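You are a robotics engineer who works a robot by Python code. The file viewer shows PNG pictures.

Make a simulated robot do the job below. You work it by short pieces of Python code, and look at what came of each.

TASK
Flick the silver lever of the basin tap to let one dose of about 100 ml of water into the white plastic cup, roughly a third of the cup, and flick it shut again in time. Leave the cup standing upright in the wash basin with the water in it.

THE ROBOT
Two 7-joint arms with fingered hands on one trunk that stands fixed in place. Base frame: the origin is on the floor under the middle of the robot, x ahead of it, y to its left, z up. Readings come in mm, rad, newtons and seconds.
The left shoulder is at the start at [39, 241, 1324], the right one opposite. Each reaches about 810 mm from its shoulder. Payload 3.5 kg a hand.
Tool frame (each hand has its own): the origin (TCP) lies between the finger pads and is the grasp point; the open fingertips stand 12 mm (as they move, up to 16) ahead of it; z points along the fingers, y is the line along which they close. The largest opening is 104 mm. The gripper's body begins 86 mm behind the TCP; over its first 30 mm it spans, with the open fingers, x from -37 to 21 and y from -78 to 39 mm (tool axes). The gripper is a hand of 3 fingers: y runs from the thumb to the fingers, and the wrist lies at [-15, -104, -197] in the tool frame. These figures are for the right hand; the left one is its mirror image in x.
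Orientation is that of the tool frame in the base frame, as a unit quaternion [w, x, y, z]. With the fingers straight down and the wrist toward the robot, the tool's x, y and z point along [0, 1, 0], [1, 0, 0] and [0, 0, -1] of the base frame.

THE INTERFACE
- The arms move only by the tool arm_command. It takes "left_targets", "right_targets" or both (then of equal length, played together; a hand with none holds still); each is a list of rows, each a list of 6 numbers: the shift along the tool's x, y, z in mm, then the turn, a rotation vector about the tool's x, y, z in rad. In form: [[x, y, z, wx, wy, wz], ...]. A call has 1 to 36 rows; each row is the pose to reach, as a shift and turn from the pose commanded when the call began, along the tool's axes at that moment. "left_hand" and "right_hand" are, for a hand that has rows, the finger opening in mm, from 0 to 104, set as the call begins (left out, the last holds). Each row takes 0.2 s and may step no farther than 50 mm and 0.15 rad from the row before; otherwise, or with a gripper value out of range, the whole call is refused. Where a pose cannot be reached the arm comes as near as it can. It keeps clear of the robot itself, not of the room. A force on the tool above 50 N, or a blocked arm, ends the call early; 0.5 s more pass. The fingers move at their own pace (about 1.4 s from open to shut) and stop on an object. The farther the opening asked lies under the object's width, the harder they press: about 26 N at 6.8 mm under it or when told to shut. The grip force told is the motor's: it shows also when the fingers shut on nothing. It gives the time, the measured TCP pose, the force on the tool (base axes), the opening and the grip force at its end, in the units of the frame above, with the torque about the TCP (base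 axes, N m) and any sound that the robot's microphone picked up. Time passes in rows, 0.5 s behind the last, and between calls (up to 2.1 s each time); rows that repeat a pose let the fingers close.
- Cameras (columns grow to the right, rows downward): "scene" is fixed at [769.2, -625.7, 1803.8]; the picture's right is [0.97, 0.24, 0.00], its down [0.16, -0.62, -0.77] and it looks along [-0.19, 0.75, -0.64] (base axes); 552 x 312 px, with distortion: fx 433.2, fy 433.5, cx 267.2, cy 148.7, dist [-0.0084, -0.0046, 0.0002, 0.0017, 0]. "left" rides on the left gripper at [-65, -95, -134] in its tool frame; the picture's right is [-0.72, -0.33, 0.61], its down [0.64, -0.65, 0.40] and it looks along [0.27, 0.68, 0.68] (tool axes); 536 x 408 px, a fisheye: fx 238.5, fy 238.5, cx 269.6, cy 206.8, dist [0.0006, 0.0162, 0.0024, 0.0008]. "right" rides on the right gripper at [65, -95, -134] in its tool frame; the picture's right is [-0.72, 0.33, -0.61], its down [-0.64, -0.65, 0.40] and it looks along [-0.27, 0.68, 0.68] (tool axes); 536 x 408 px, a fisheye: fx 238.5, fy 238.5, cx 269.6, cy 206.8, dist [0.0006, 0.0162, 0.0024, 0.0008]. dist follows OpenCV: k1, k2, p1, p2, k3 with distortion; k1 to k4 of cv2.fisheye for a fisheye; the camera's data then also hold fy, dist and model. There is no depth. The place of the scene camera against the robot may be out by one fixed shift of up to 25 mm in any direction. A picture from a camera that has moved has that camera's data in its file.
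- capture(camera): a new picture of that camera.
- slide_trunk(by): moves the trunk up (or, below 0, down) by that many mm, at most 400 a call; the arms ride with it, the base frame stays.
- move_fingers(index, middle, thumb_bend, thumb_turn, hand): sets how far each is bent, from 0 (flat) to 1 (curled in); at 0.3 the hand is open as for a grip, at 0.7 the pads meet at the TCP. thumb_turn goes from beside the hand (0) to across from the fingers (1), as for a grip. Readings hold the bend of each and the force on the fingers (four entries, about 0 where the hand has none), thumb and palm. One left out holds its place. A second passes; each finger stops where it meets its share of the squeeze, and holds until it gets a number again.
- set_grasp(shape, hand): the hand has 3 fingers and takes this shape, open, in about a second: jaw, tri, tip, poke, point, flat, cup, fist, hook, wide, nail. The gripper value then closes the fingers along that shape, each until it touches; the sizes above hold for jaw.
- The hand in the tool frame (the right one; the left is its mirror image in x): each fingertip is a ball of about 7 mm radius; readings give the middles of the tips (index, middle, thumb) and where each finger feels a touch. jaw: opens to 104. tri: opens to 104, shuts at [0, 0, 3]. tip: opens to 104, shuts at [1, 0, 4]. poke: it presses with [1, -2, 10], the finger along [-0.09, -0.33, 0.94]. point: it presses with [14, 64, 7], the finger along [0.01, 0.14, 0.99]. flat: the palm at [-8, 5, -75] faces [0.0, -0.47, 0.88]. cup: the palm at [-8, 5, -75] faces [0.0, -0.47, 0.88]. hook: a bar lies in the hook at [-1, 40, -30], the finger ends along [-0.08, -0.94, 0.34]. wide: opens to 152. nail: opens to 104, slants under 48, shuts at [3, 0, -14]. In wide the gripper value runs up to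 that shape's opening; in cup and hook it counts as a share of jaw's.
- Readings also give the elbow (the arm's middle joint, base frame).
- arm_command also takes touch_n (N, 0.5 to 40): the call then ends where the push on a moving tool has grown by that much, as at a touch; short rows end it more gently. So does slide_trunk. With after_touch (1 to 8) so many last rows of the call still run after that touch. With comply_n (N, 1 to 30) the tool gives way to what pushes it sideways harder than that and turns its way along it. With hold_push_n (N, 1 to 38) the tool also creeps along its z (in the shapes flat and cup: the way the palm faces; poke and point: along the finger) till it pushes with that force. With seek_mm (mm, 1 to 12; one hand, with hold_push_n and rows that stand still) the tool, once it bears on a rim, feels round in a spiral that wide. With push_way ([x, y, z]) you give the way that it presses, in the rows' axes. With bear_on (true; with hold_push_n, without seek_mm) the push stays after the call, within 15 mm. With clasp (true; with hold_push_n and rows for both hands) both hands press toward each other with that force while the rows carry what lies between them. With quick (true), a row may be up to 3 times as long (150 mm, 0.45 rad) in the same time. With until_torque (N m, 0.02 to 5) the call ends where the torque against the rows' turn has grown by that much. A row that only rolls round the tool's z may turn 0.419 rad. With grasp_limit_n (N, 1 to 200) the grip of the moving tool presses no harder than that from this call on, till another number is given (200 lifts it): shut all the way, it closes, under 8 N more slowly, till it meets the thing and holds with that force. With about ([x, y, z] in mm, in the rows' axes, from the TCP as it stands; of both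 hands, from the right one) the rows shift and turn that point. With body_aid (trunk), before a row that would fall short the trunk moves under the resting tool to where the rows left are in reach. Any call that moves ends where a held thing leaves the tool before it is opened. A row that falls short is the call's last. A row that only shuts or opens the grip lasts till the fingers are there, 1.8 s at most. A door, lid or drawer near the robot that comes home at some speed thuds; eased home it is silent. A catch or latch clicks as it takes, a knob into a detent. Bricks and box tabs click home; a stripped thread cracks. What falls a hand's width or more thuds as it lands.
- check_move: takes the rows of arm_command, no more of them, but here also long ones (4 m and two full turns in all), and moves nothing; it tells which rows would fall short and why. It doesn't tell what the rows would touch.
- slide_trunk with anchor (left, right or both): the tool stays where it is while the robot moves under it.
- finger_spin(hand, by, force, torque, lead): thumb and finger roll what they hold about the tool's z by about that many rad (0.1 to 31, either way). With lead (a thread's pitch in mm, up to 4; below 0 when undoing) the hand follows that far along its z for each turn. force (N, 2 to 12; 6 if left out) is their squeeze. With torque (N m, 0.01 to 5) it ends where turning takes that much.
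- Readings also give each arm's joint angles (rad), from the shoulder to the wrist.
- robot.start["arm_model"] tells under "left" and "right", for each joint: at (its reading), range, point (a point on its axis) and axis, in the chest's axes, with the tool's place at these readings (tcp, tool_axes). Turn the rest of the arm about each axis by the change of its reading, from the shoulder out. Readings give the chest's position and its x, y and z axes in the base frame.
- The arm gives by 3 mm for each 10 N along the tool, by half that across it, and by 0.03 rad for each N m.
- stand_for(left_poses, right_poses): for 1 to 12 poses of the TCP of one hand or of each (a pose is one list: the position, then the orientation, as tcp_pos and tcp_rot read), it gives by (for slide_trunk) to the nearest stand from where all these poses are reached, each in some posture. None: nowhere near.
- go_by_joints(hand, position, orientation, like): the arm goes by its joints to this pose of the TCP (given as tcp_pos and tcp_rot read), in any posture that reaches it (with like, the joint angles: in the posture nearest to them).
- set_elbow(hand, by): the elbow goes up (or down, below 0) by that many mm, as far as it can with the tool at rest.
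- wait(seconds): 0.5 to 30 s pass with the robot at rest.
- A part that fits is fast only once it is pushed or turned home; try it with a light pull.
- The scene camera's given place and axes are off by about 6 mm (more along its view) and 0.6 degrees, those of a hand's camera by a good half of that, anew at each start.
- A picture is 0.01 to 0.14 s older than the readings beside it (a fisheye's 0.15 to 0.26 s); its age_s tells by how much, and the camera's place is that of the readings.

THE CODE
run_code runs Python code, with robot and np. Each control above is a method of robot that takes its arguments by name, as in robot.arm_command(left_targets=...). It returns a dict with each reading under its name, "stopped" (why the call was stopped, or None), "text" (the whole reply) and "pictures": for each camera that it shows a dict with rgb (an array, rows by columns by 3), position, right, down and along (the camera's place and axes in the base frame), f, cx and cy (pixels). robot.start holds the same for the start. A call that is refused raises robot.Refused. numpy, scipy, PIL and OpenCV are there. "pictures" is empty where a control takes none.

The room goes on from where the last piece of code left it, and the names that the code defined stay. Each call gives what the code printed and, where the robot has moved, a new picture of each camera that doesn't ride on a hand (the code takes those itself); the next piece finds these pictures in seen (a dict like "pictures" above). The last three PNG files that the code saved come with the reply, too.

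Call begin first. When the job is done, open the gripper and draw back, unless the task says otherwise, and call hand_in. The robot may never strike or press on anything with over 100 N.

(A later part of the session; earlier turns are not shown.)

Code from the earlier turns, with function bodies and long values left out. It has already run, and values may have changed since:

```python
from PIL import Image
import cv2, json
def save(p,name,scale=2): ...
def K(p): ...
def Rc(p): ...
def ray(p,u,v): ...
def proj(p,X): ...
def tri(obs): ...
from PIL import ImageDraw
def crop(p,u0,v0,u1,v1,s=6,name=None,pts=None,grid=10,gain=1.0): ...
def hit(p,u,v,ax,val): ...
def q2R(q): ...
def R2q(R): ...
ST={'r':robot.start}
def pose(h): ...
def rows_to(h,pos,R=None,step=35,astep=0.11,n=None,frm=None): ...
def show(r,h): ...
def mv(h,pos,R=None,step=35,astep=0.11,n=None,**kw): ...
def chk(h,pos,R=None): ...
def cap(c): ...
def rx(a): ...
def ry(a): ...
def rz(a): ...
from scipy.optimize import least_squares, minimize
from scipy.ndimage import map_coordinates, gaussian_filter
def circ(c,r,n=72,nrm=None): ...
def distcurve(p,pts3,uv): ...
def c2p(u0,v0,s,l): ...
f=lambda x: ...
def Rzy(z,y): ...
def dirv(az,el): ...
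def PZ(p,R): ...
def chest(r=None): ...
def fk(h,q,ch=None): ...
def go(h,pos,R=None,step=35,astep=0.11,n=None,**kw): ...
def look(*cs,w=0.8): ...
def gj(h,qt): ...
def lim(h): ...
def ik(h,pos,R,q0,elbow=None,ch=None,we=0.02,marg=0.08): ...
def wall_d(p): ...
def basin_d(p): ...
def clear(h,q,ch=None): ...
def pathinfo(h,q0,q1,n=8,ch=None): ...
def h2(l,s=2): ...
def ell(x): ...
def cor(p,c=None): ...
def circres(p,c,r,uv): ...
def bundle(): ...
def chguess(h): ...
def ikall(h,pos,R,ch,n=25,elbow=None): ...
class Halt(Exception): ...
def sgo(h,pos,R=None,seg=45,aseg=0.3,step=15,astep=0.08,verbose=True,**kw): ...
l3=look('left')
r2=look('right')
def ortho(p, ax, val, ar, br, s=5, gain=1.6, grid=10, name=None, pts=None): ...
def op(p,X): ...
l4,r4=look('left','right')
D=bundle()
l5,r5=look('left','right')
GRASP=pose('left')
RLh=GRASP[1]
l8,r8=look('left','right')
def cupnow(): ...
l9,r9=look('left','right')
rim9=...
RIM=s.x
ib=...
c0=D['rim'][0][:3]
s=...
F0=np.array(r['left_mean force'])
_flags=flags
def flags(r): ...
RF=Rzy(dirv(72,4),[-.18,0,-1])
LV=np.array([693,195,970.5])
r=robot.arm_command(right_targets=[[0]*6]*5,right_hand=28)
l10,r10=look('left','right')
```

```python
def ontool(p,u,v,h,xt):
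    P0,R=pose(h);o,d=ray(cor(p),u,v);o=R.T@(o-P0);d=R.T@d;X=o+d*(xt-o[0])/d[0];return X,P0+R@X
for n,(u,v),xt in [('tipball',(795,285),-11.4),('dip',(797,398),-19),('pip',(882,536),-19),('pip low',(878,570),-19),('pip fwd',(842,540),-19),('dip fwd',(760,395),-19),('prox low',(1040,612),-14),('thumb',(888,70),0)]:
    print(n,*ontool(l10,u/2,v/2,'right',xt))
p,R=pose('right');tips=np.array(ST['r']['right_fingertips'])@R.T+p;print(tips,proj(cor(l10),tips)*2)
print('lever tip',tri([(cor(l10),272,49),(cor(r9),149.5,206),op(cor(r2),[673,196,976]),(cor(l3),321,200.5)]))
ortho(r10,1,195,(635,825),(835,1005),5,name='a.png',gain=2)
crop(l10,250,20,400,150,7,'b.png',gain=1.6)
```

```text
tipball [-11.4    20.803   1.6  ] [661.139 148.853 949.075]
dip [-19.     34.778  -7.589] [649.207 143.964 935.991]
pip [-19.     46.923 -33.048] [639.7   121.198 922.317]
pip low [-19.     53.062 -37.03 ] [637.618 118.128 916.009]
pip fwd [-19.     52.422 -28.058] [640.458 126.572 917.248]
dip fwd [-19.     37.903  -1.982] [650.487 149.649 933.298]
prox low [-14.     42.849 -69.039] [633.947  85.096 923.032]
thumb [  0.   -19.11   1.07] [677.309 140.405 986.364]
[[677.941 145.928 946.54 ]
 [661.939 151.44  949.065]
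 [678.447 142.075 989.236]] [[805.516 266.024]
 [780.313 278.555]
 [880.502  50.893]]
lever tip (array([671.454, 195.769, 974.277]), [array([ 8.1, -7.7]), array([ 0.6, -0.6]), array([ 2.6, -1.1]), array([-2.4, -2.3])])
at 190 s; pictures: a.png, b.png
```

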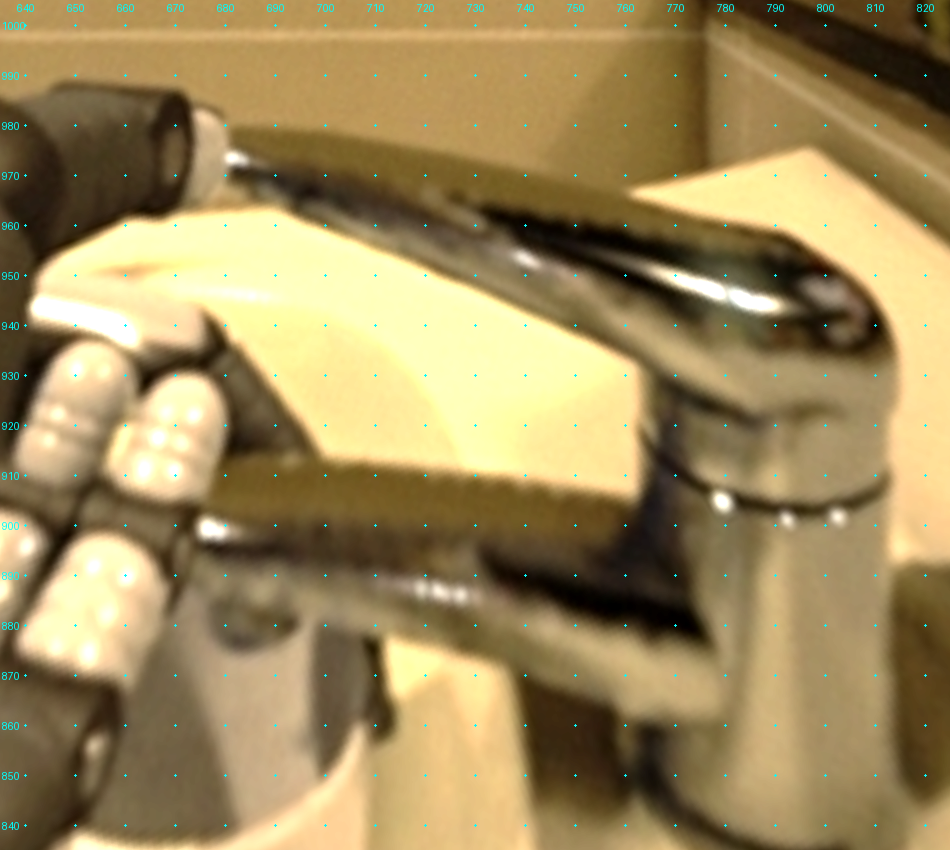

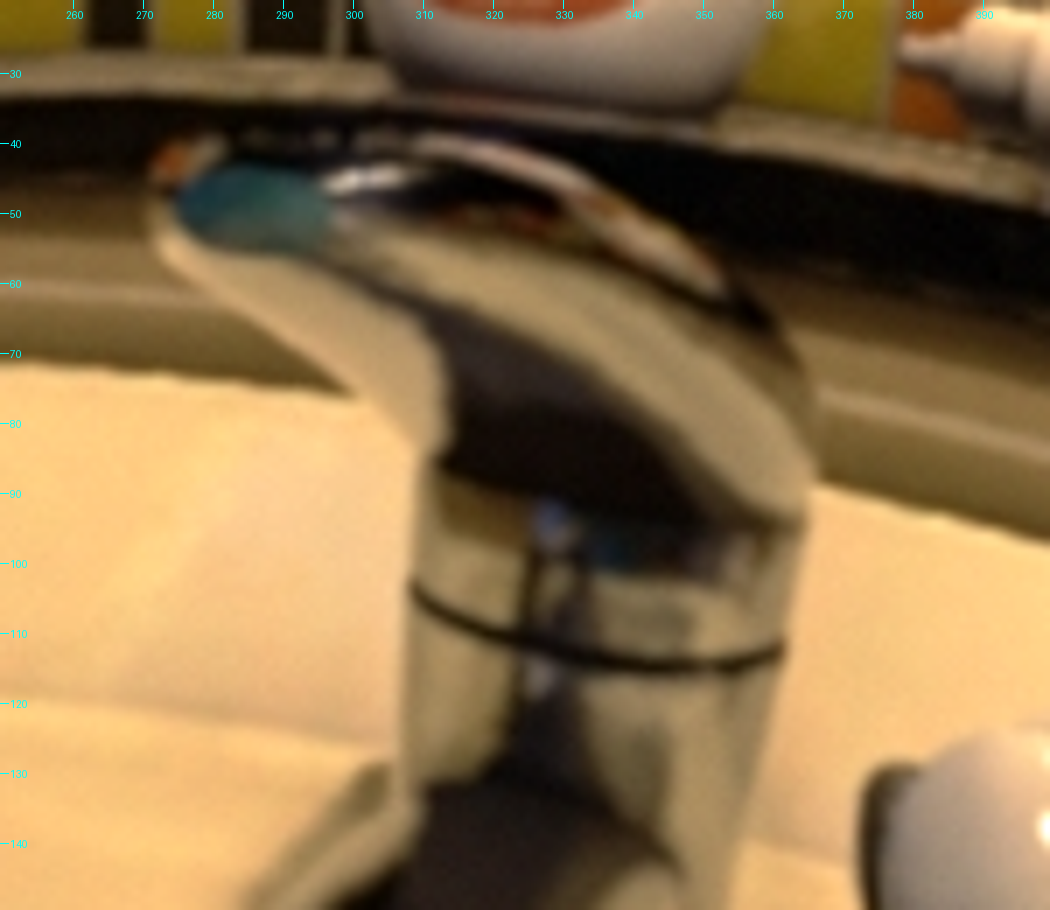

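```python
LV=np.array([691,191.5,969.5])
sgo('right',LV-RF[:,2]*22+[0,0,1.5],RF,step=5,seg=80,touch_n=3)
l11=look('left');l11['cam']='left';a=crop(l11,230,0,450,260,4,'a.png',gain=1.5)
print(ST['r']['right_tcp_pos'],ST['r']['right_finger forces'])
```

```text
191.3 [685.5, 171.4, 969.3] F [-0.4, -0.5, -1.1] elb [412.8, -197.3, 1015.2] []
[685.4, 171.3, 969.3] [0.1, 0.1, 0.1, 0.1, 0.0, 0.1]
at 192 s; pictures: scene, a.png
```

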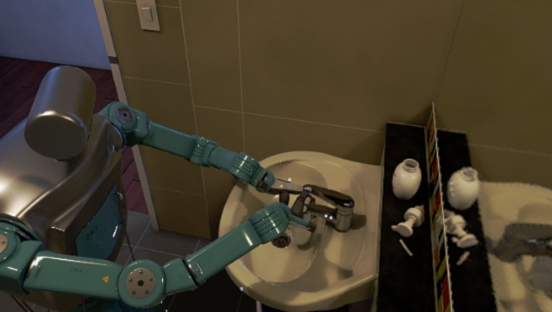

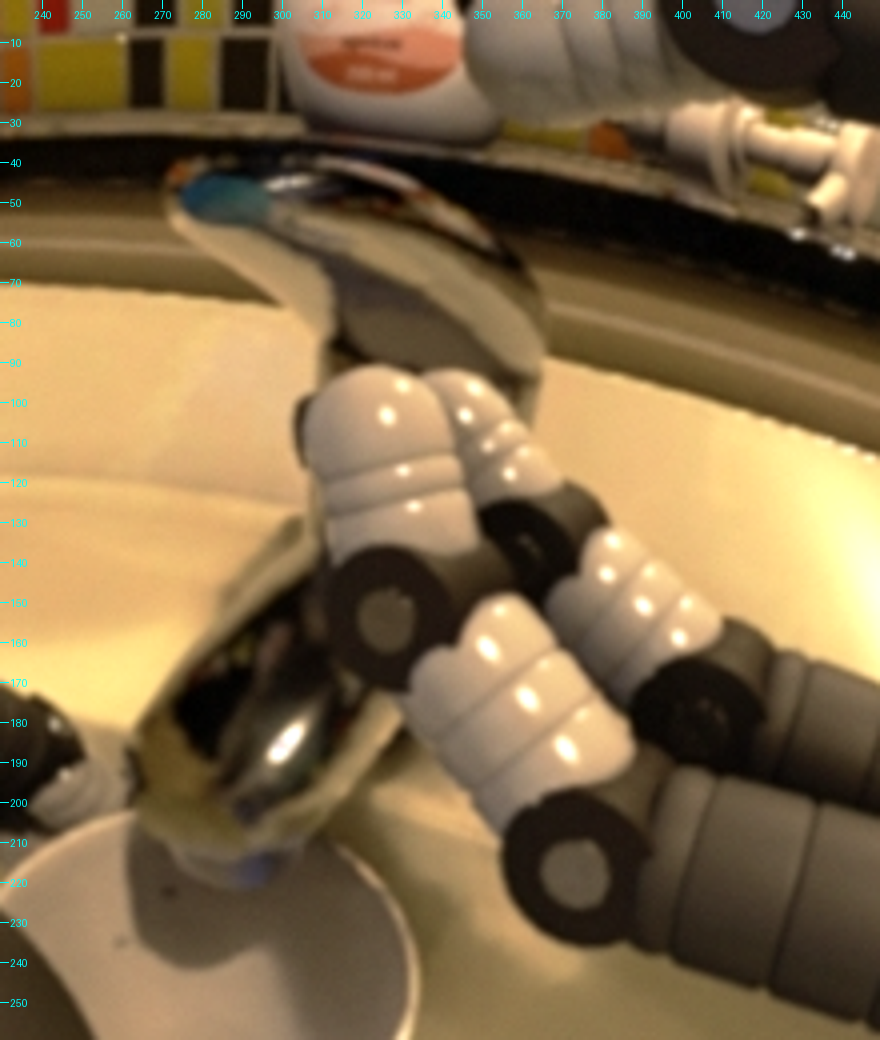

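```python
sgo('right',LV+[0,0,1],RF,step=4,seg=80,touch_n=3)
def nudge(d,h='right',n=1,hold=0,**kw):
    R=pose(h)[1];dt=R.T@np.array(d,float)
    rows=[list(np.r_[dt*(i+1)/n,0,0,0]) for i in range(n)];rows+= [rows[-1]]*hold
    r=robot.arm_command(**{h+'_targets':rows},**kw);ST['r']=r;return r
def rs(r): print(r['t'],r['right_tcp_pos'],'ff',r['right_finger forces'],'F',r['right_ft_force'],'gap',r['right_finger_gap'],r.get('right_touch'),flags(r))
UP=np.array([0.3,0,0.954])
rs(ST['r']);cum=0
for i in range(12):
    r=nudge(-UP*1.5);cum-=1.5;print(cum,end=' ');rs(r)
    if max(r['right_finger forces'])>0.7 or r['stopped']: break
l12,r12=look('left','right');l12['cam']='left';r12['cam']='right';rs(ST['r'])
crop(l12,200,0,450,310,3,'a.png',gain=1.5);crop(r12,120,100,370,340,4,'b.png',gain=1.8)
```

```text
193.9 [690.6, 191.1, 968.9] F [1.0, 1.4, 0.0] elb [408.9, -172.5, 1038.3] []
193.9 [690.6, 191.1, 968.9] ff [0.0, 0.1, 0.0, 0.1, 0.1, 0.1] F [1.0, 1.4, 0.0] gap 28.1 None []
-1.5 194.3 [692.1, 191.1, 969.2] ff [0.0, 0.0, 0.1, 0.1, 0.0, 0.0] F [-0.3, -0.1, -0.1] gap 28.1 None []
-3.0 195.0 [691.8, 190.6, 968.9] ff [0.0, 0.0, 0.0, 0.1, 0.0, 0.0] F [-0.2, 1.2, 0.4] gap 28.1 None []
-4.5 195.7 [691.2, 191.5, 965.3] ff [0.1, 0.0, 0.1, 0.0, 0.0, 0.1] F [0.5, 0.8, 0.1] gap 28.1 None []
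-6.0 196.3 [690.2, 192.0, 964.8] ff [0.0, 0.1, 0.0, 0.1, 0.1, 0.1] F [-1.1, -0.1, 0.1] gap 28.1 None []
-7.5 196.7 [689.7, 191.8, 964.1] ff [0.0, 0.1, 0.0, 0.1, 0.0, 0.1] F [0.0, 0.8, 0.0] gap 28.1 None []
-9.0 197.3 [690.4, 191.4, 962.5] ff [0.0, 0.0, 0.0, 0.0, 0.1, 0.0] F [0.1, -0.3, 0.4] gap 28.1 None []
-10.5 197.7 [689.3, 191.4, 960.6] ff [0.0, 0.0, 0.0, 0.1, 0.9, 0.0] F [0.4, 0.3, 0.1] gap 28.1 [None, None, [0.6, -16.6, 3.4]] []
198.5 [689.1, 191.5, 960.4] ff [0.0, 0.0, 0.0, 0.1, 0.9, 0.0] F [0.6, 0.3, 1.0] gap 28.2 [None, None, [0.3, -15.4, 2.4]] []
at 199 s; pictures: scene, a.png, b.png
```

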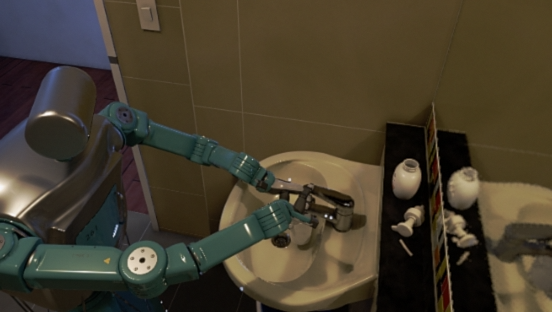

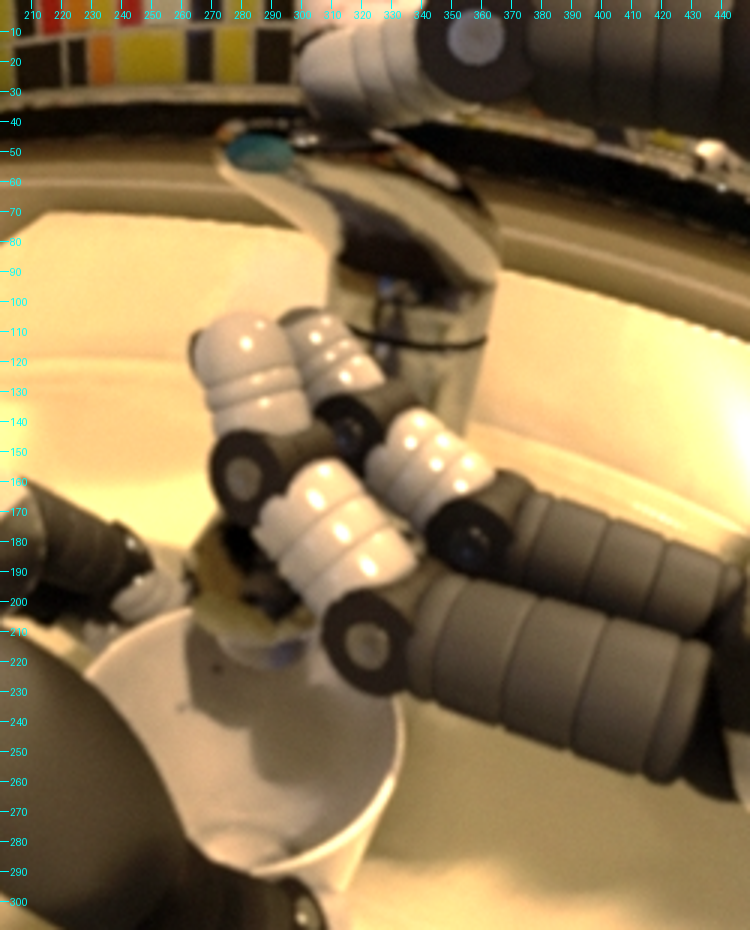

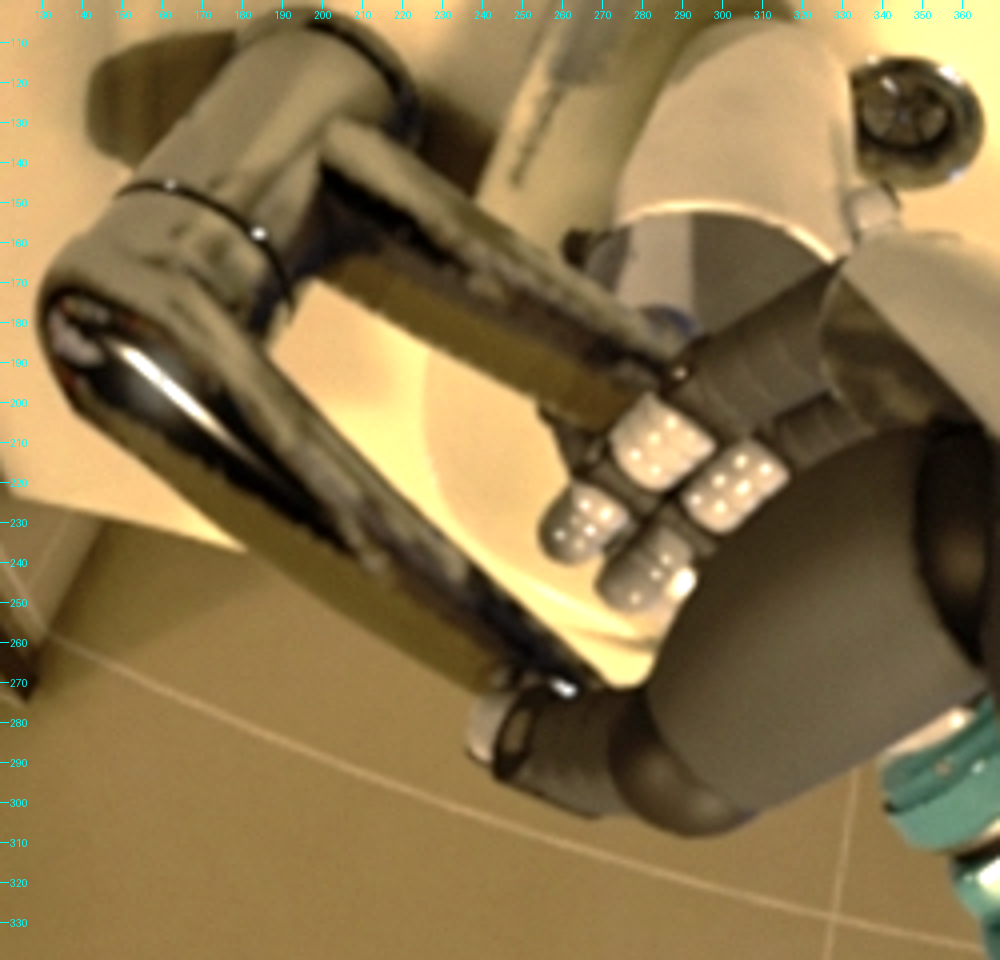

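```python
SHUT=pose('right')[0].copy();print('SHUT',SHUT)
cum=0  # commanded travel along UP from the thumb-touch pose
r=nudge(UP*12,n=4);cum+=12;rs(r)
for i in range(10):
    if max(r['right_finger forces'])>0.35 or r['stopped']: break
    r=nudge(UP*1.0,hold=1);cum+=1.0;print(cum,end=' ');rs(r)
lref,rref=look('left','right');lref['cam']='left';rref['cam']='right';rs(ST['r'])
DEPTH=89.;RB=27.;RT=34.5
def rad(h): return RB+(RT-RB)*h/DEPTH
def vol(h): r_=rad(h);return np.pi*h/3*(RB**2+RB*r_+r_**2)/1000
from scipy.optimize import brentq
def hof(v): return brentq(lambda h:vol(h)-v,-1,120)
CAMC=cor(l9);AZ0=np.degrees(np.arctan2(RIM[1]-CAMC['position'][1],RIM[0]-CAMC['position'][0]))
def wallpts(h,ph):
    a=np.radians(AZ0-np.asarray(ph,float));return np.stack([RIM[0]+rad(h)*np.cos(a),RIM[1]+rad(h)*np.sin(a),RIM[2]-DEPTH+h+0*a],-1)
def gauge(p,s=7,gain=1.8,marks=True):
    u0,v0,u1,v1=235,195,340,300
    im=crop(p,u0,v0,u1,v1,s,gain=gain);d=ImageDraw.Draw(im)
    if marks:
        for v in (25,50,75,100,125):
            for ph in (-40,-20,0,20,40,60,80):
                u,w=proj(CAMC,wallpts(hof(v),ph))[0];x,y=(u-u0+.5)*s,(w-v0+.5)*s
                d.ellipse([x-1.2,y-1.2,x+1.2,y+1.2],fill='red' if v==100 else 'lime')
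            d.text((x+4,y-4),str(v),fill='lime')
    return im
gauge(lref).save('a.png');crop(lref,200,0,450,310,3,'b.png',gain=1.5)
print([round(hof(v),1) for v in (25,50,75,100,125)])
```

```text
SHUT [689.1 191.5 960.4]
199.8 [692.0, 191.3, 972.1] ff [0.0, 0.1, 0.1, 0.1, 0.0, 0.0] F [-0.9, 0.5, 0.3] gap 27.5 None []
13.0 200.3 [693.2, 190.6, 973.0] ff [0.1, 0.0, 0.0, 0.1, 0.0, 0.0] F [-0.2, 0.1, 0.1] gap 27.5 None []
14.0 200.8 [692.7, 192.3, 972.6] ff [0.0, 0.1, 0.0, 0.0, 0.1, 0.0] F [0.6, -1.2, -0.2] gap 27.5 None []
15.0 201.7 [693.5, 191.6, 975.4] ff [0.2, 0.0, 0.1, 0.1, 0.1, 0.1] F [-0.6, -0.1, -0.1] gap 27.5 None []
16.0 202.2 [694.8, 191.1, 975.0] ff [0.5, 0.0, 0.0, 0.0, 0.1, 0.1] F [0.6, 0.0, -2.3] gap 27.4 [[6.7, 15.3, 6.0], None, None] []
203.0 [694.7, 191.2, 975.2] ff [0.7, 0.0, 0.1, 0.0, 0.0, 0.0] F [0.6, -0.6, -0.1] gap 27.3 [[6.6, 16.2, 6.0], None, None] []
[10.6, 20.5, 29.9, 38.8, 47.3]
at 203 s; pictures: scene, a.png, b.png
```

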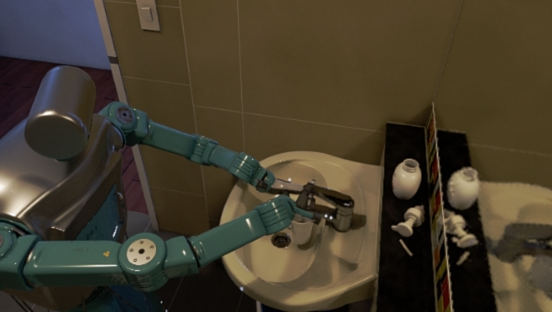

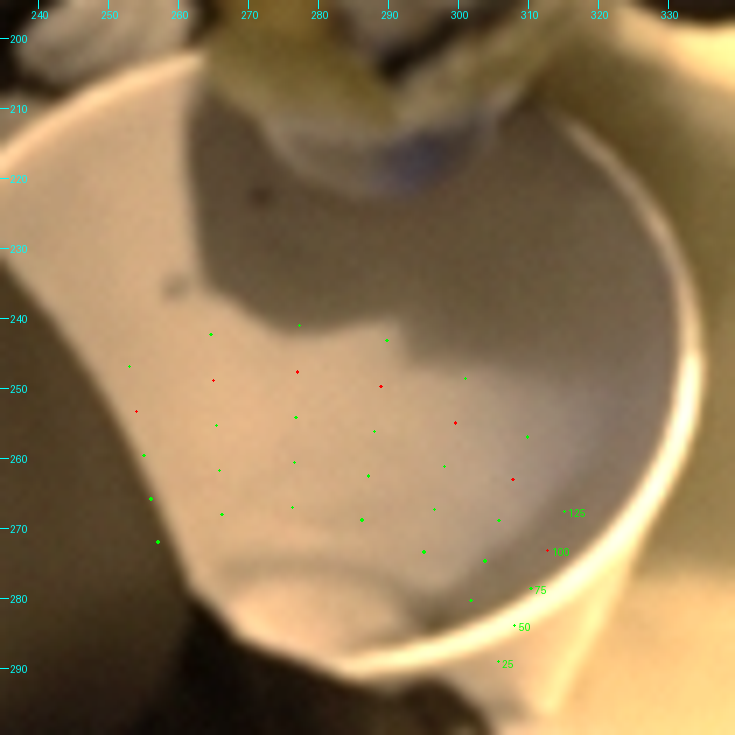

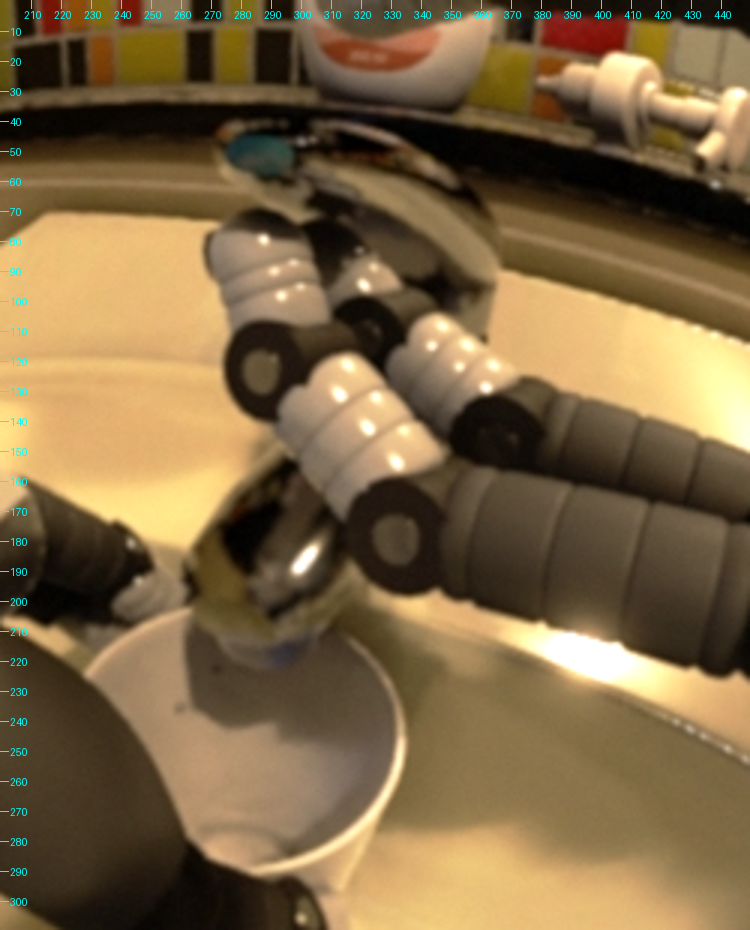

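```python
r=robot.wait(seconds=30);ST['r']=r;F0b=np.array(r['left_mean force']);print(F0,F0b)
W0=(F0[2]+F0b[2])/2
lref=cap('left');lref['cam']='left'
def gray(p): return p['rgb'].astype(np.float32).mean(2)
def lever_mm(p):
    up=lambda a:cv2.resize(a,None,fx=5,fy=5,interpolation=cv2.INTER_CUBIC)
    T=up(lref['rgb'][42:60,271:298]);I=up(p['rgb'][0:66,265:318])
    m=cv2.matchTemplate(I,T,cv2.TM_CCOEFF_NORMED);_,sc,_,loc=cv2.minMaxLoc(m)
    return round((42-loc[1]/5)/2.3,2),round(sc,2)
def change(p):
    a=gaussian_filter(p['rgb'].astype(float),(1,1,0));b=gaussian_filter(lref['rgb'].astype(float),(1,1,0))
    g=np.median((a[215:235,240:255]/b[215:235,240:255]).reshape(-1,3),0)
    d=np.abs(a/g-b).max(2)
    return round(float(np.percentile(d[252:286,272:296],95)),1),d
LOG=[]
def shut(extra=3.0):
    global cum
    r=nudge(-UP*(cum+extra),n=1,hold=2);cum=-extra;rs(r);return r
def obs():
    p=cap('left');p['cam']='left';r=ST['r'];LOG.append((r['t'],p,cum))
    lv=lever_mm(p);ch=change(p)[0]
    print('t',r['t'],'cum',cum,'z',r['right_tcp_pos'][2],'ff',r['right_finger forces'][:2],'lever',lv,'chg',ch,'w',r.get('left_mean force'),flags(r))
    return lv[0],ch
KN=set(l.split(':')[0] for l in r['text'].split('\n'))
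def news(r): return [l for l in r['text'].split('\n') if l.split(':')[0] not in KN and 'joints allow' not in l and '_touch' not in l]
def view():
    p=LOG[-1][1];a=gauge(p,6);d=change(p)[1][195:300,235:340]
    b=Image.fromarray(np.clip(d*8,0,255).astype(np.uint8)).resize(a.size)
    im=Image.new('RGB',(a.width*2,a.height));im.paste(a,(0,0));im.paste(b,(a.width,0));im.save('a.png')
def lift(maxn,dl,step=1.0):
    global cum
    l0=lever_mm(LOG[-1][1])[0] if LOG else 0
    for i in range(maxn):
        r=nudge(UP*step,hold=1);cum+=step
        lv,ch=obs()
        if news(r): print('NEWS',news(r))
        if news(r) or ch>10 or lv-l0>=dl or r['stopped']: break
    view()
obs();lift(6,0.8)
```

```text
[ 0.03 -0.03 -0.47] [-0.01 -0.02 -0.44]
t 233.0 cum 16.0 z 975.0 ff [0.5, 0.0] lever (0.0, 1.0) chg 1.1 w [-0.01, -0.02, -0.44] []
t 233.6 cum 17.0 z 976.7 ff [0.8, 0.1] lever (0.0, 0.99) chg 1.2 w None []
t 234.4 cum 18.0 z 976.7 ff [2.2, 0.1] lever (0.17, 0.87) chg 1.2 w None []
t 235.1 cum 19.0 z 977.6 ff [2.8, 0.0] lever (0.87, 0.84) chg 1.3 w None []
at 235 s; pictures: scene, a.png
```

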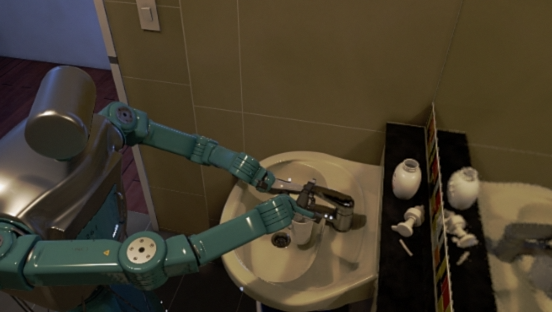

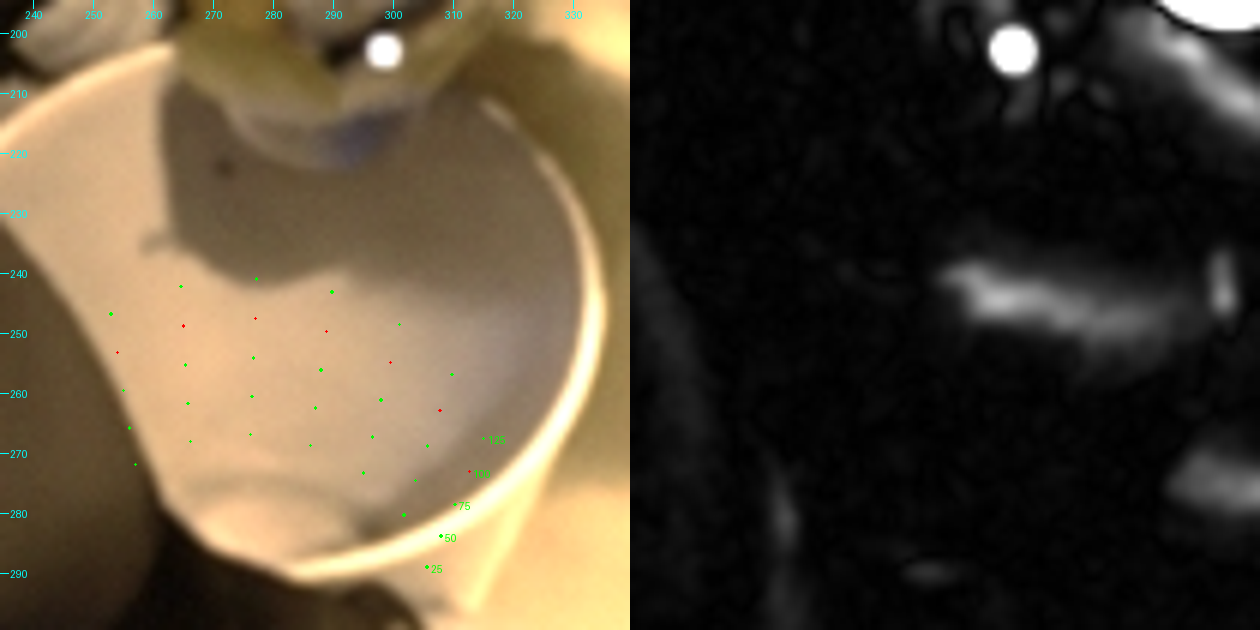

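```python
def lift(maxn,dl,step=1.0,thr=4):
    global cum
    l0=lever_mm(LOG[-1][1])[0] if LOG else 0
    for i in range(maxn):
        r=nudge(UP*step,hold=1);cum+=step
        lv,ch=obs()
        if news(r): print('NEWS',news(r))
        if news(r) or ch>thr or lv-l0>=dl or r['stopped']: break
    view()
lift(2,0.8)
```

```text
t 235.8 cum 20.0 z 978.0 ff [2.7, 0.1] lever (3.39, 0.65) chg 3.0 w None []
at 236 s; pictures: scene, a.png
```

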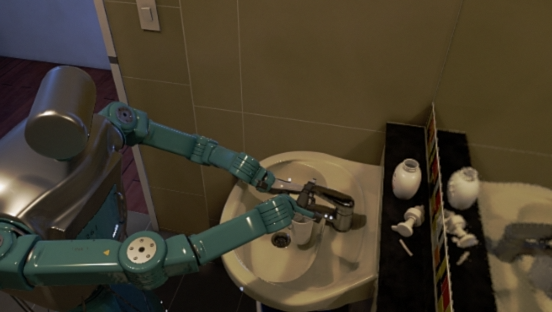

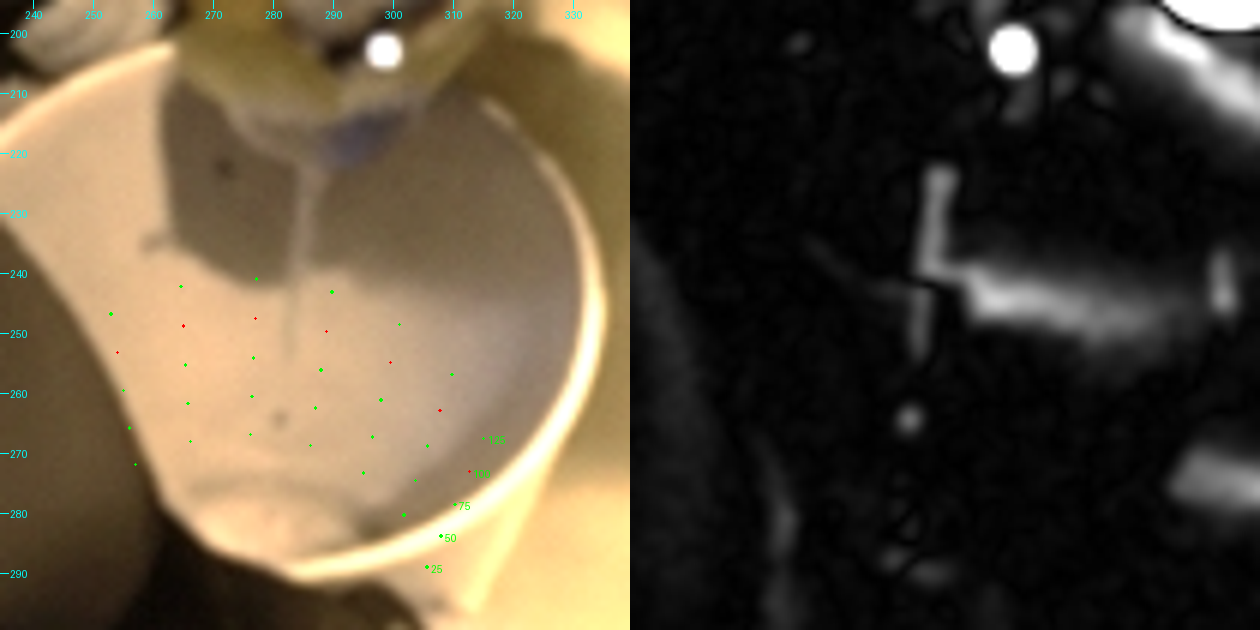

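```python
WT=[]
def hold(T):
    r=robot.wait(seconds=T);ST['r']=r;ml=(W0-r['left_mean force'][2])/9.81e-3;WT.append((r['t']-T/2,T,ml))
    obs();print('   weight ml %.0f +-%.0f'%(ml,16/np.sqrt(T)),news(r));return ml
ml=hold(2)
if ml>90: shut()
view()
```

```text
t 240.7 cum 20.0 z 978.9 ff [2.5, 0.0] lever (1.74, 0.6) chg 27.5 w [-0.19, 0.07, -0.49] []
   weight ml 4 +-11 []
at 241 s; pictures: scene, a.png
```

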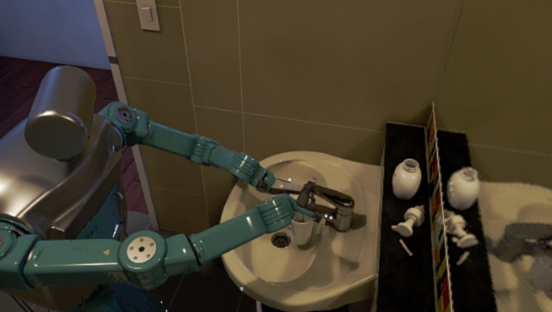

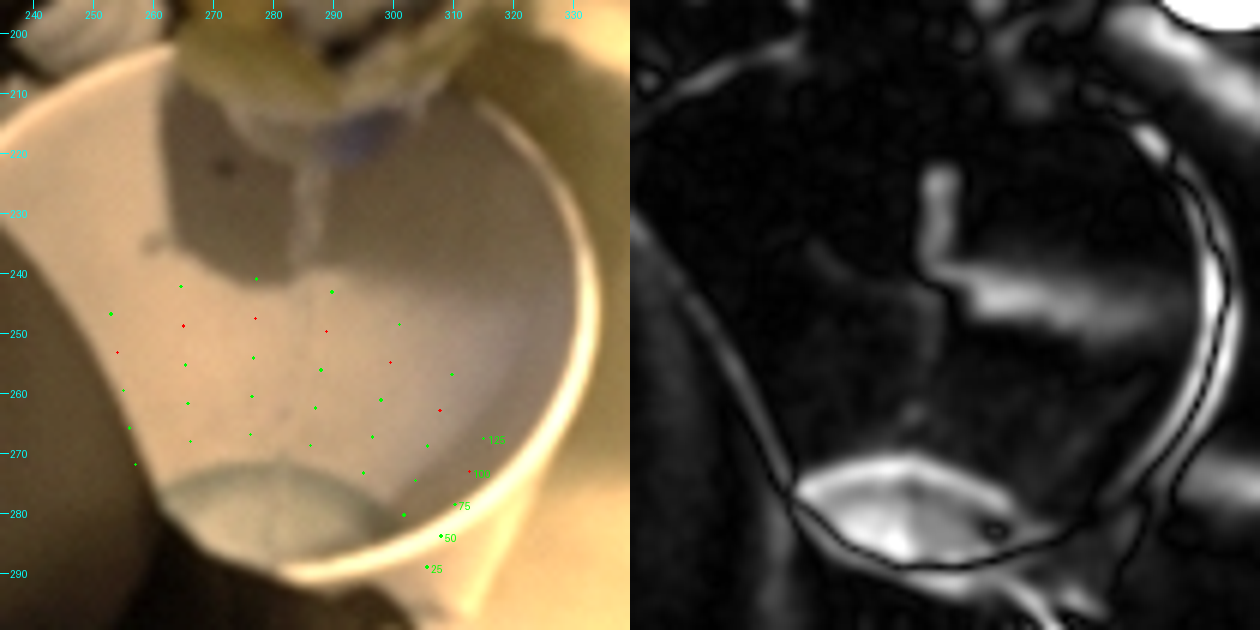

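```python
HS=np.arange(0,60,0.25);PH=np.r_[np.arange(-24,5,2),np.arange(22,40,2)]
UV=np.array([proj(CAMC,wallpts(h,PH)) for h in HS])
def prof(p):
    a=p['rgb'].astype(float)
    return np.stack([map_coordinates(a[...,c],[UV[...,1],UV[...,0]],order=1) for c in range(3)],-1)
PR=prof(lref)
def level(p):
    a=prof(p);x=(np.log(a[...,0]/a[...,2])-np.log(PR[...,0]/PR[...,2])+np.log(a[...,0]/PR[...,0])).mean(1)
    g=np.gradient(gaussian_filter(x,4));i=np.argmax(g[:-30]);return round(vol(HS[i]),1),round(float(g[i])*100,2)
LV_=[(LOG[-1][0],level(LOG[-1][1])[0])];print(LV_)
for i in range(9):
    ml=hold(2);lv=level(LOG[-1][1]);LV_.append((LOG[-1][0],lv[0]));print('   level',lv)
    if lv[0]>50 or ml>85: break
if lv[0]>88: shut()
view()
```

```text
[(240.7, np.float64(8.7))]
t 245.6 cum 20.0 z 979.0 ff [2.4, 0.0] lever (2.35, 0.55) chg 30.8 w [0.01, 0.04, -0.73] []
   weight ml 28 +-11 []
   level (np.float64(26.1), 1.51)
t 248.1 cum 20.0 z 979.1 ff [1.6, 0.0] lever (2.61, 0.55) chg 31.6 w [0.11, 0.01, -0.91] []
   weight ml 46 +-11 []
   level (np.float64(36.6), 1.54)
t 250.7 cum 20.0 z 979.1 ff [1.3, 0.0] lever (2.87, 0.54) chg 30.9 w [0.0, -0.22, -1.0] []
   weight ml 56 +-11 []
   level (np.float64(46.1), 1.74)
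t 253.2 cum 20.0 z 979.1 ff [1.3, 0.0] lever (2.96, 0.54) chg 30.4 w [0.21, 0.05, -1.16] []
   weight ml 72 +-11 []
   level (np.float64(57.9), 1.79)
at 254 s; pictures: scene, a.png
```

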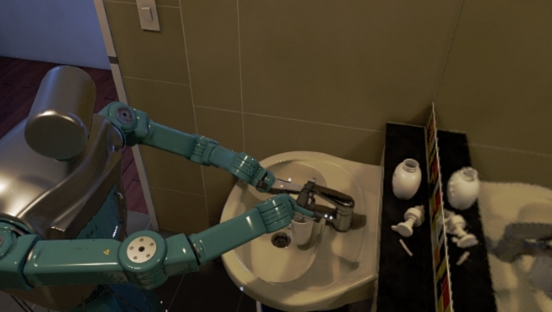

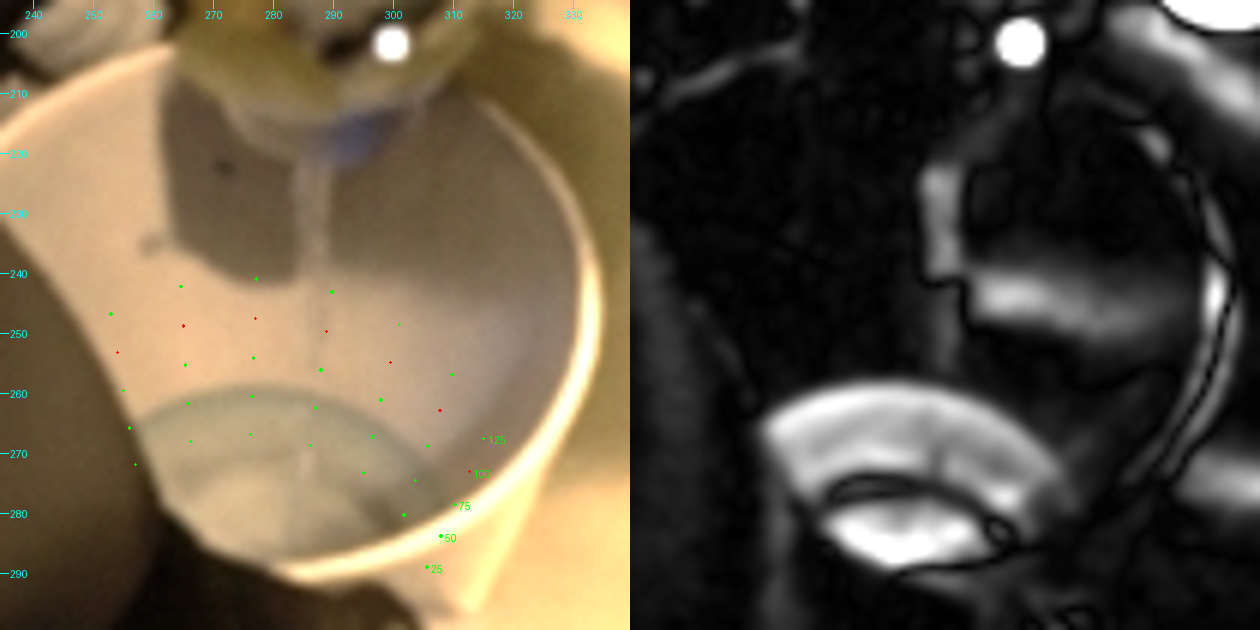

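```python
def ratio():
    ts,vs=np.array(LV_).T
    g=np.array([np.interp(t-0.3,ts-0.2,vs) for t,T,m in WT[1:]]);w=np.array([T/256 for t,T,m in WT[1:]]);m=np.array([m for t,T,m in WT[1:]])
    return ((w*g*m).sum()+1.05/0.1**2)/((w*g*g).sum()+1/0.1**2)
try:
    T=1.0
    for i in range(8):
        ml=hold(T);lv=level(LOG[-1][1])[0];LV_.append((LOG[-1][0],lv))
        k=float(np.clip(ratio(),0.95,1.2));rate=float(np.clip((LV_[-1][1]-LV_[-3][1])/(LV_[-1][0]-LV_[-3][0]),3.5,7))
        rem=(100/k-lv)/rate-1.1
        print('   level',lv,'k %.2f rate %.1f rem %.1f'%(k,rate,rem))
        if rem<0.4 or LOG[-1][0]>263: break
        if rem<2.0:
            ST['r']=robot.wait(seconds=float(max(0.5,rem-0.3)));break
        T=1.0
finally:
    shut()
hold(1.5);print(level(LOG[-1][1]));hold(3);print(level(LOG[-1][1]));rs(ST['r'])
view();crop(LOG[-1][1],200,0,450,310,3,'b.png',gain=1.5)
```

```text
t 257.1 cum 20.0 z 979.3 ff [1.3, 0.0] lever (3.3, 0.54) chg 34.1 w [-0.34, 0.19, -1.33] []
   weight ml 89 +-16 []
   level 76.0 k 1.16 rate 4.7 rem 1.1
259.7 [686.1, 190.6, 959.1] ff [0.0, 0.0, 0.0, 0.0, 2.4, 0.0] F [1.0, 1.5, 2.8] gap 29.5 [None, None, [0.2, -18.4, 3.0]] []
t 261.2 cum -3.0 z 960.2 ff [0.0, 0.0] lever (-0.17, 0.9) chg 55.2 w [-0.04, 0.16, -1.57] []
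   weight ml 114 +-13 []
(np.float64(83.6), 1.62)
t 264.2 cum -3.0 z 960.7 ff [0.0, 0.0] lever (-0.35, 0.9) chg 55.7 w [0.01, 0.0, -1.5] []
   weight ml 107 +-9 []
(np.float64(85.0), 1.85)
264.2 [687.4, 191.1, 960.7] ff [0.0, 0.0, 0.1, 0.1, 5.5, 0.0] F [0.0, 0.7, 5.9] gap 27.6 [None, None, [-0.3, -16.0, 3.9]] []
at 264 s; pictures: scene, a.png, b.png
```

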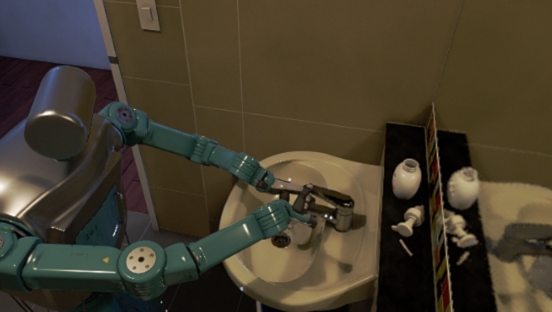

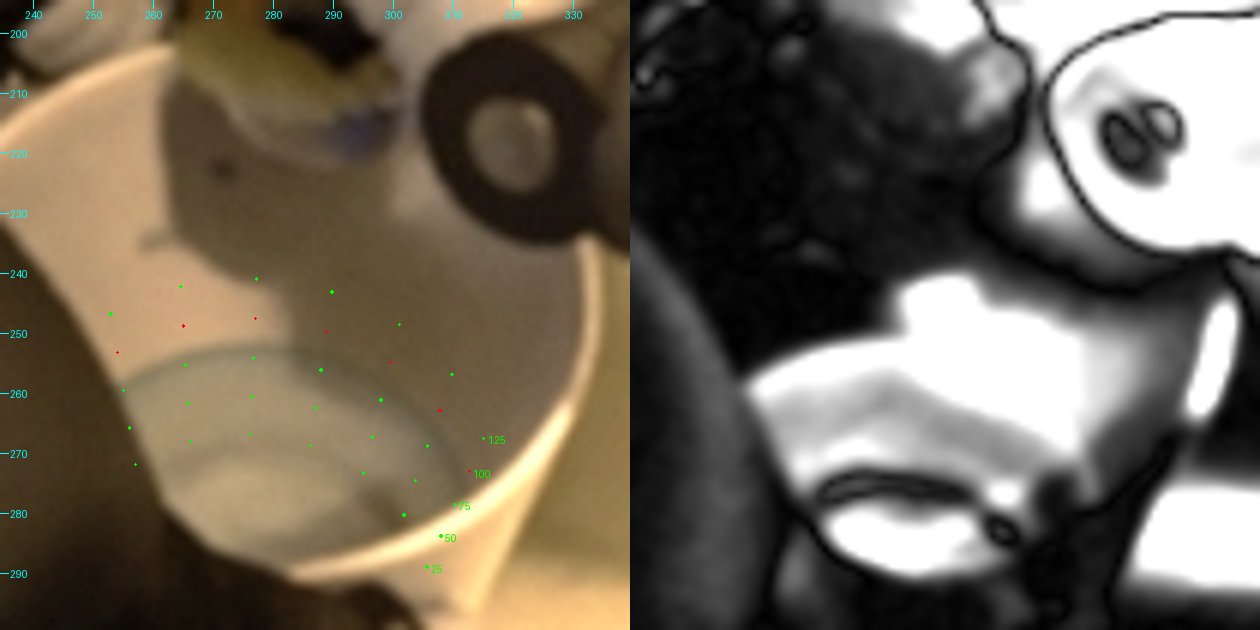

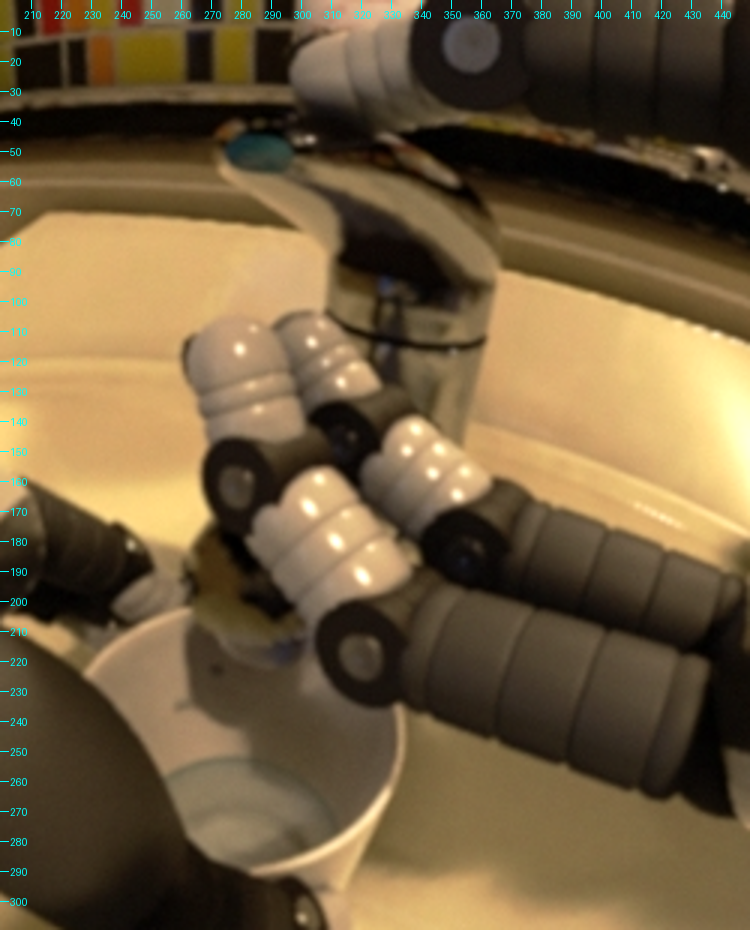

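```python
r=nudge(UP*10.5,n=4);cum+=10.5;rs(r)
a=hold(30);print(level(LOG[-1][1]));b=hold(30);print(level(LOG[-1][1]));print('mean ml',(a+b)/2)
rs(ST['r']);print(ST['r']['left_finger forces'])
view()
```

```text
265.5 [691.0, 190.1, 968.0] ff [0.0, 0.1, 0.0, 0.0, 0.1, 0.1] F [-0.2, -0.1, 0.5] gap 28.1 None []
t 295.5 cum 7.5 z 968.1 ff [0.0, 0.0] lever (0.0, 0.9) chg 41.7 w [0.01, -0.04, -1.47] []
   weight ml 103 +-3 []
(np.float64(82.9), 1.82)
t 325.5 cum 7.5 z 968.1 ff [0.1, 0.0] lever (0.0, 0.9) chg 43.2 w [0.02, -0.01, -1.41] []
   weight ml 97 +-3 []
(np.float64(86.4), 1.78)
mean ml 100.40774719673803
325.5 [690.8, 190.3, 968.1] ff [0.1, 0.0, 0.0, 0.1, 0.1, 0.1] F [0.0, 0.6, -1.2] gap 28.9 None []
[2.9, 3.2, 0.0, 0.0, 5.8, 0.1]
at 326 s; pictures: scene, a.png
```

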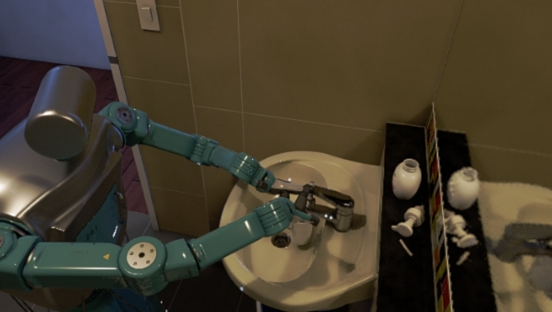

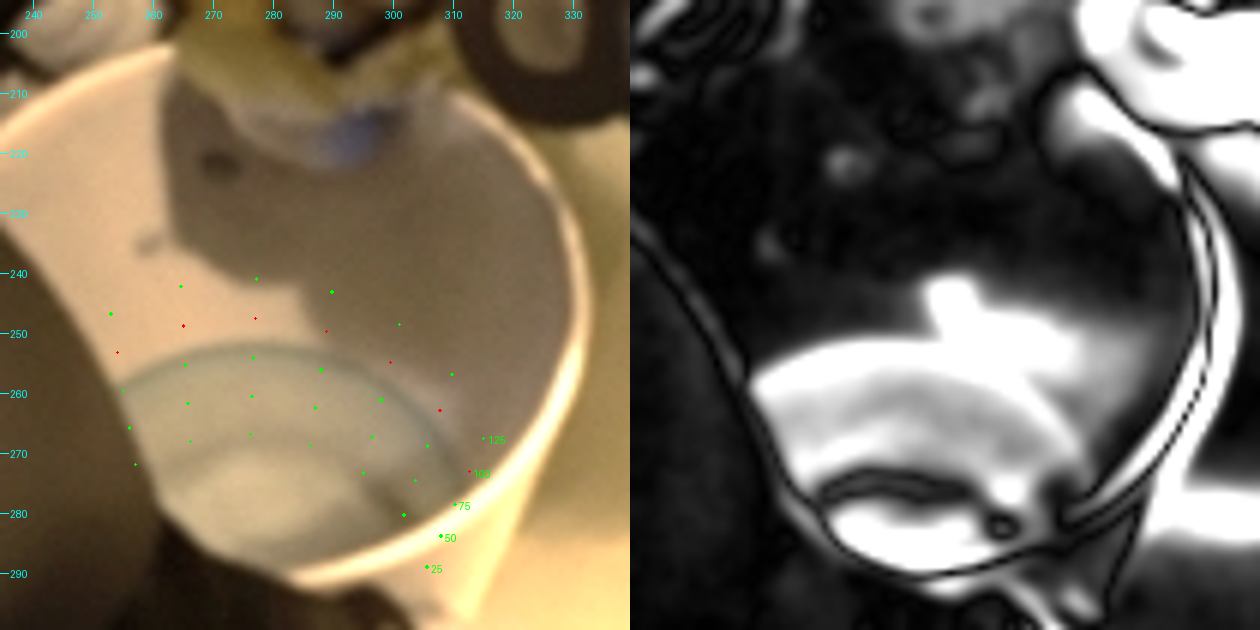

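```python
p=pose('right')[0]
sgo('right',p-dirv(72,0)*60,None,step=5,seg=80,touch_n=3)
sgo('right',[590,-10,1000],Rzy(dirv(80,12),[0,0,-1]),verbose=False)
la=look('left');la['cam']='left';print('lever',lever_mm(la))
sgo('left',[635,190,838],RLh,seg=80,step=3,astep=.02)
sgo('left',[599.5,185.4,818],RLh,seg=80,step=3,astep=.02)
la,ra=look('left','right');la['cam']='left';ra['cam']='right'
T=cupnow();pts=T(np.r_[circ([597.5,183,825.4],35.8,24),circ([598,183,732],29,24)])
crop(cor(la),200,130,400,350,5,'a.png',gain=1.3,pts=pts);save(ra,'b.png')
print(ST['r']['left_finger forces'],pose('left')[0],GRASP[0])
```

```text
328.5 [672.5, 134.5, 969.9] F [-0.2, 0.3, -0.8] elb [420.7, -260.6, 1048.3] []
332.6 [588.8, -11.4, 1000.5] F [0.2, -0.3, -0.5] elb [353.4, -430.4, 1032.7] []
lever (-0.17, 0.92)
336.5 [635.2, 190.5, 840.5] F [-0.6, -0.7, -1.2] elb [288.7, 395.4, 861.8] []
340.0 [599.9, 184.8, 815.8] F [0.3, 0.2, -1.4] elb [261.4, 405.9, 848.4] []
[2.8, 3.0, 0.0, 0.0, 5.8, 0.0] [598.8 185.5 816.9] [599.  185.5 803.1]
at 341 s; pictures: scene, a.png, b.png
```

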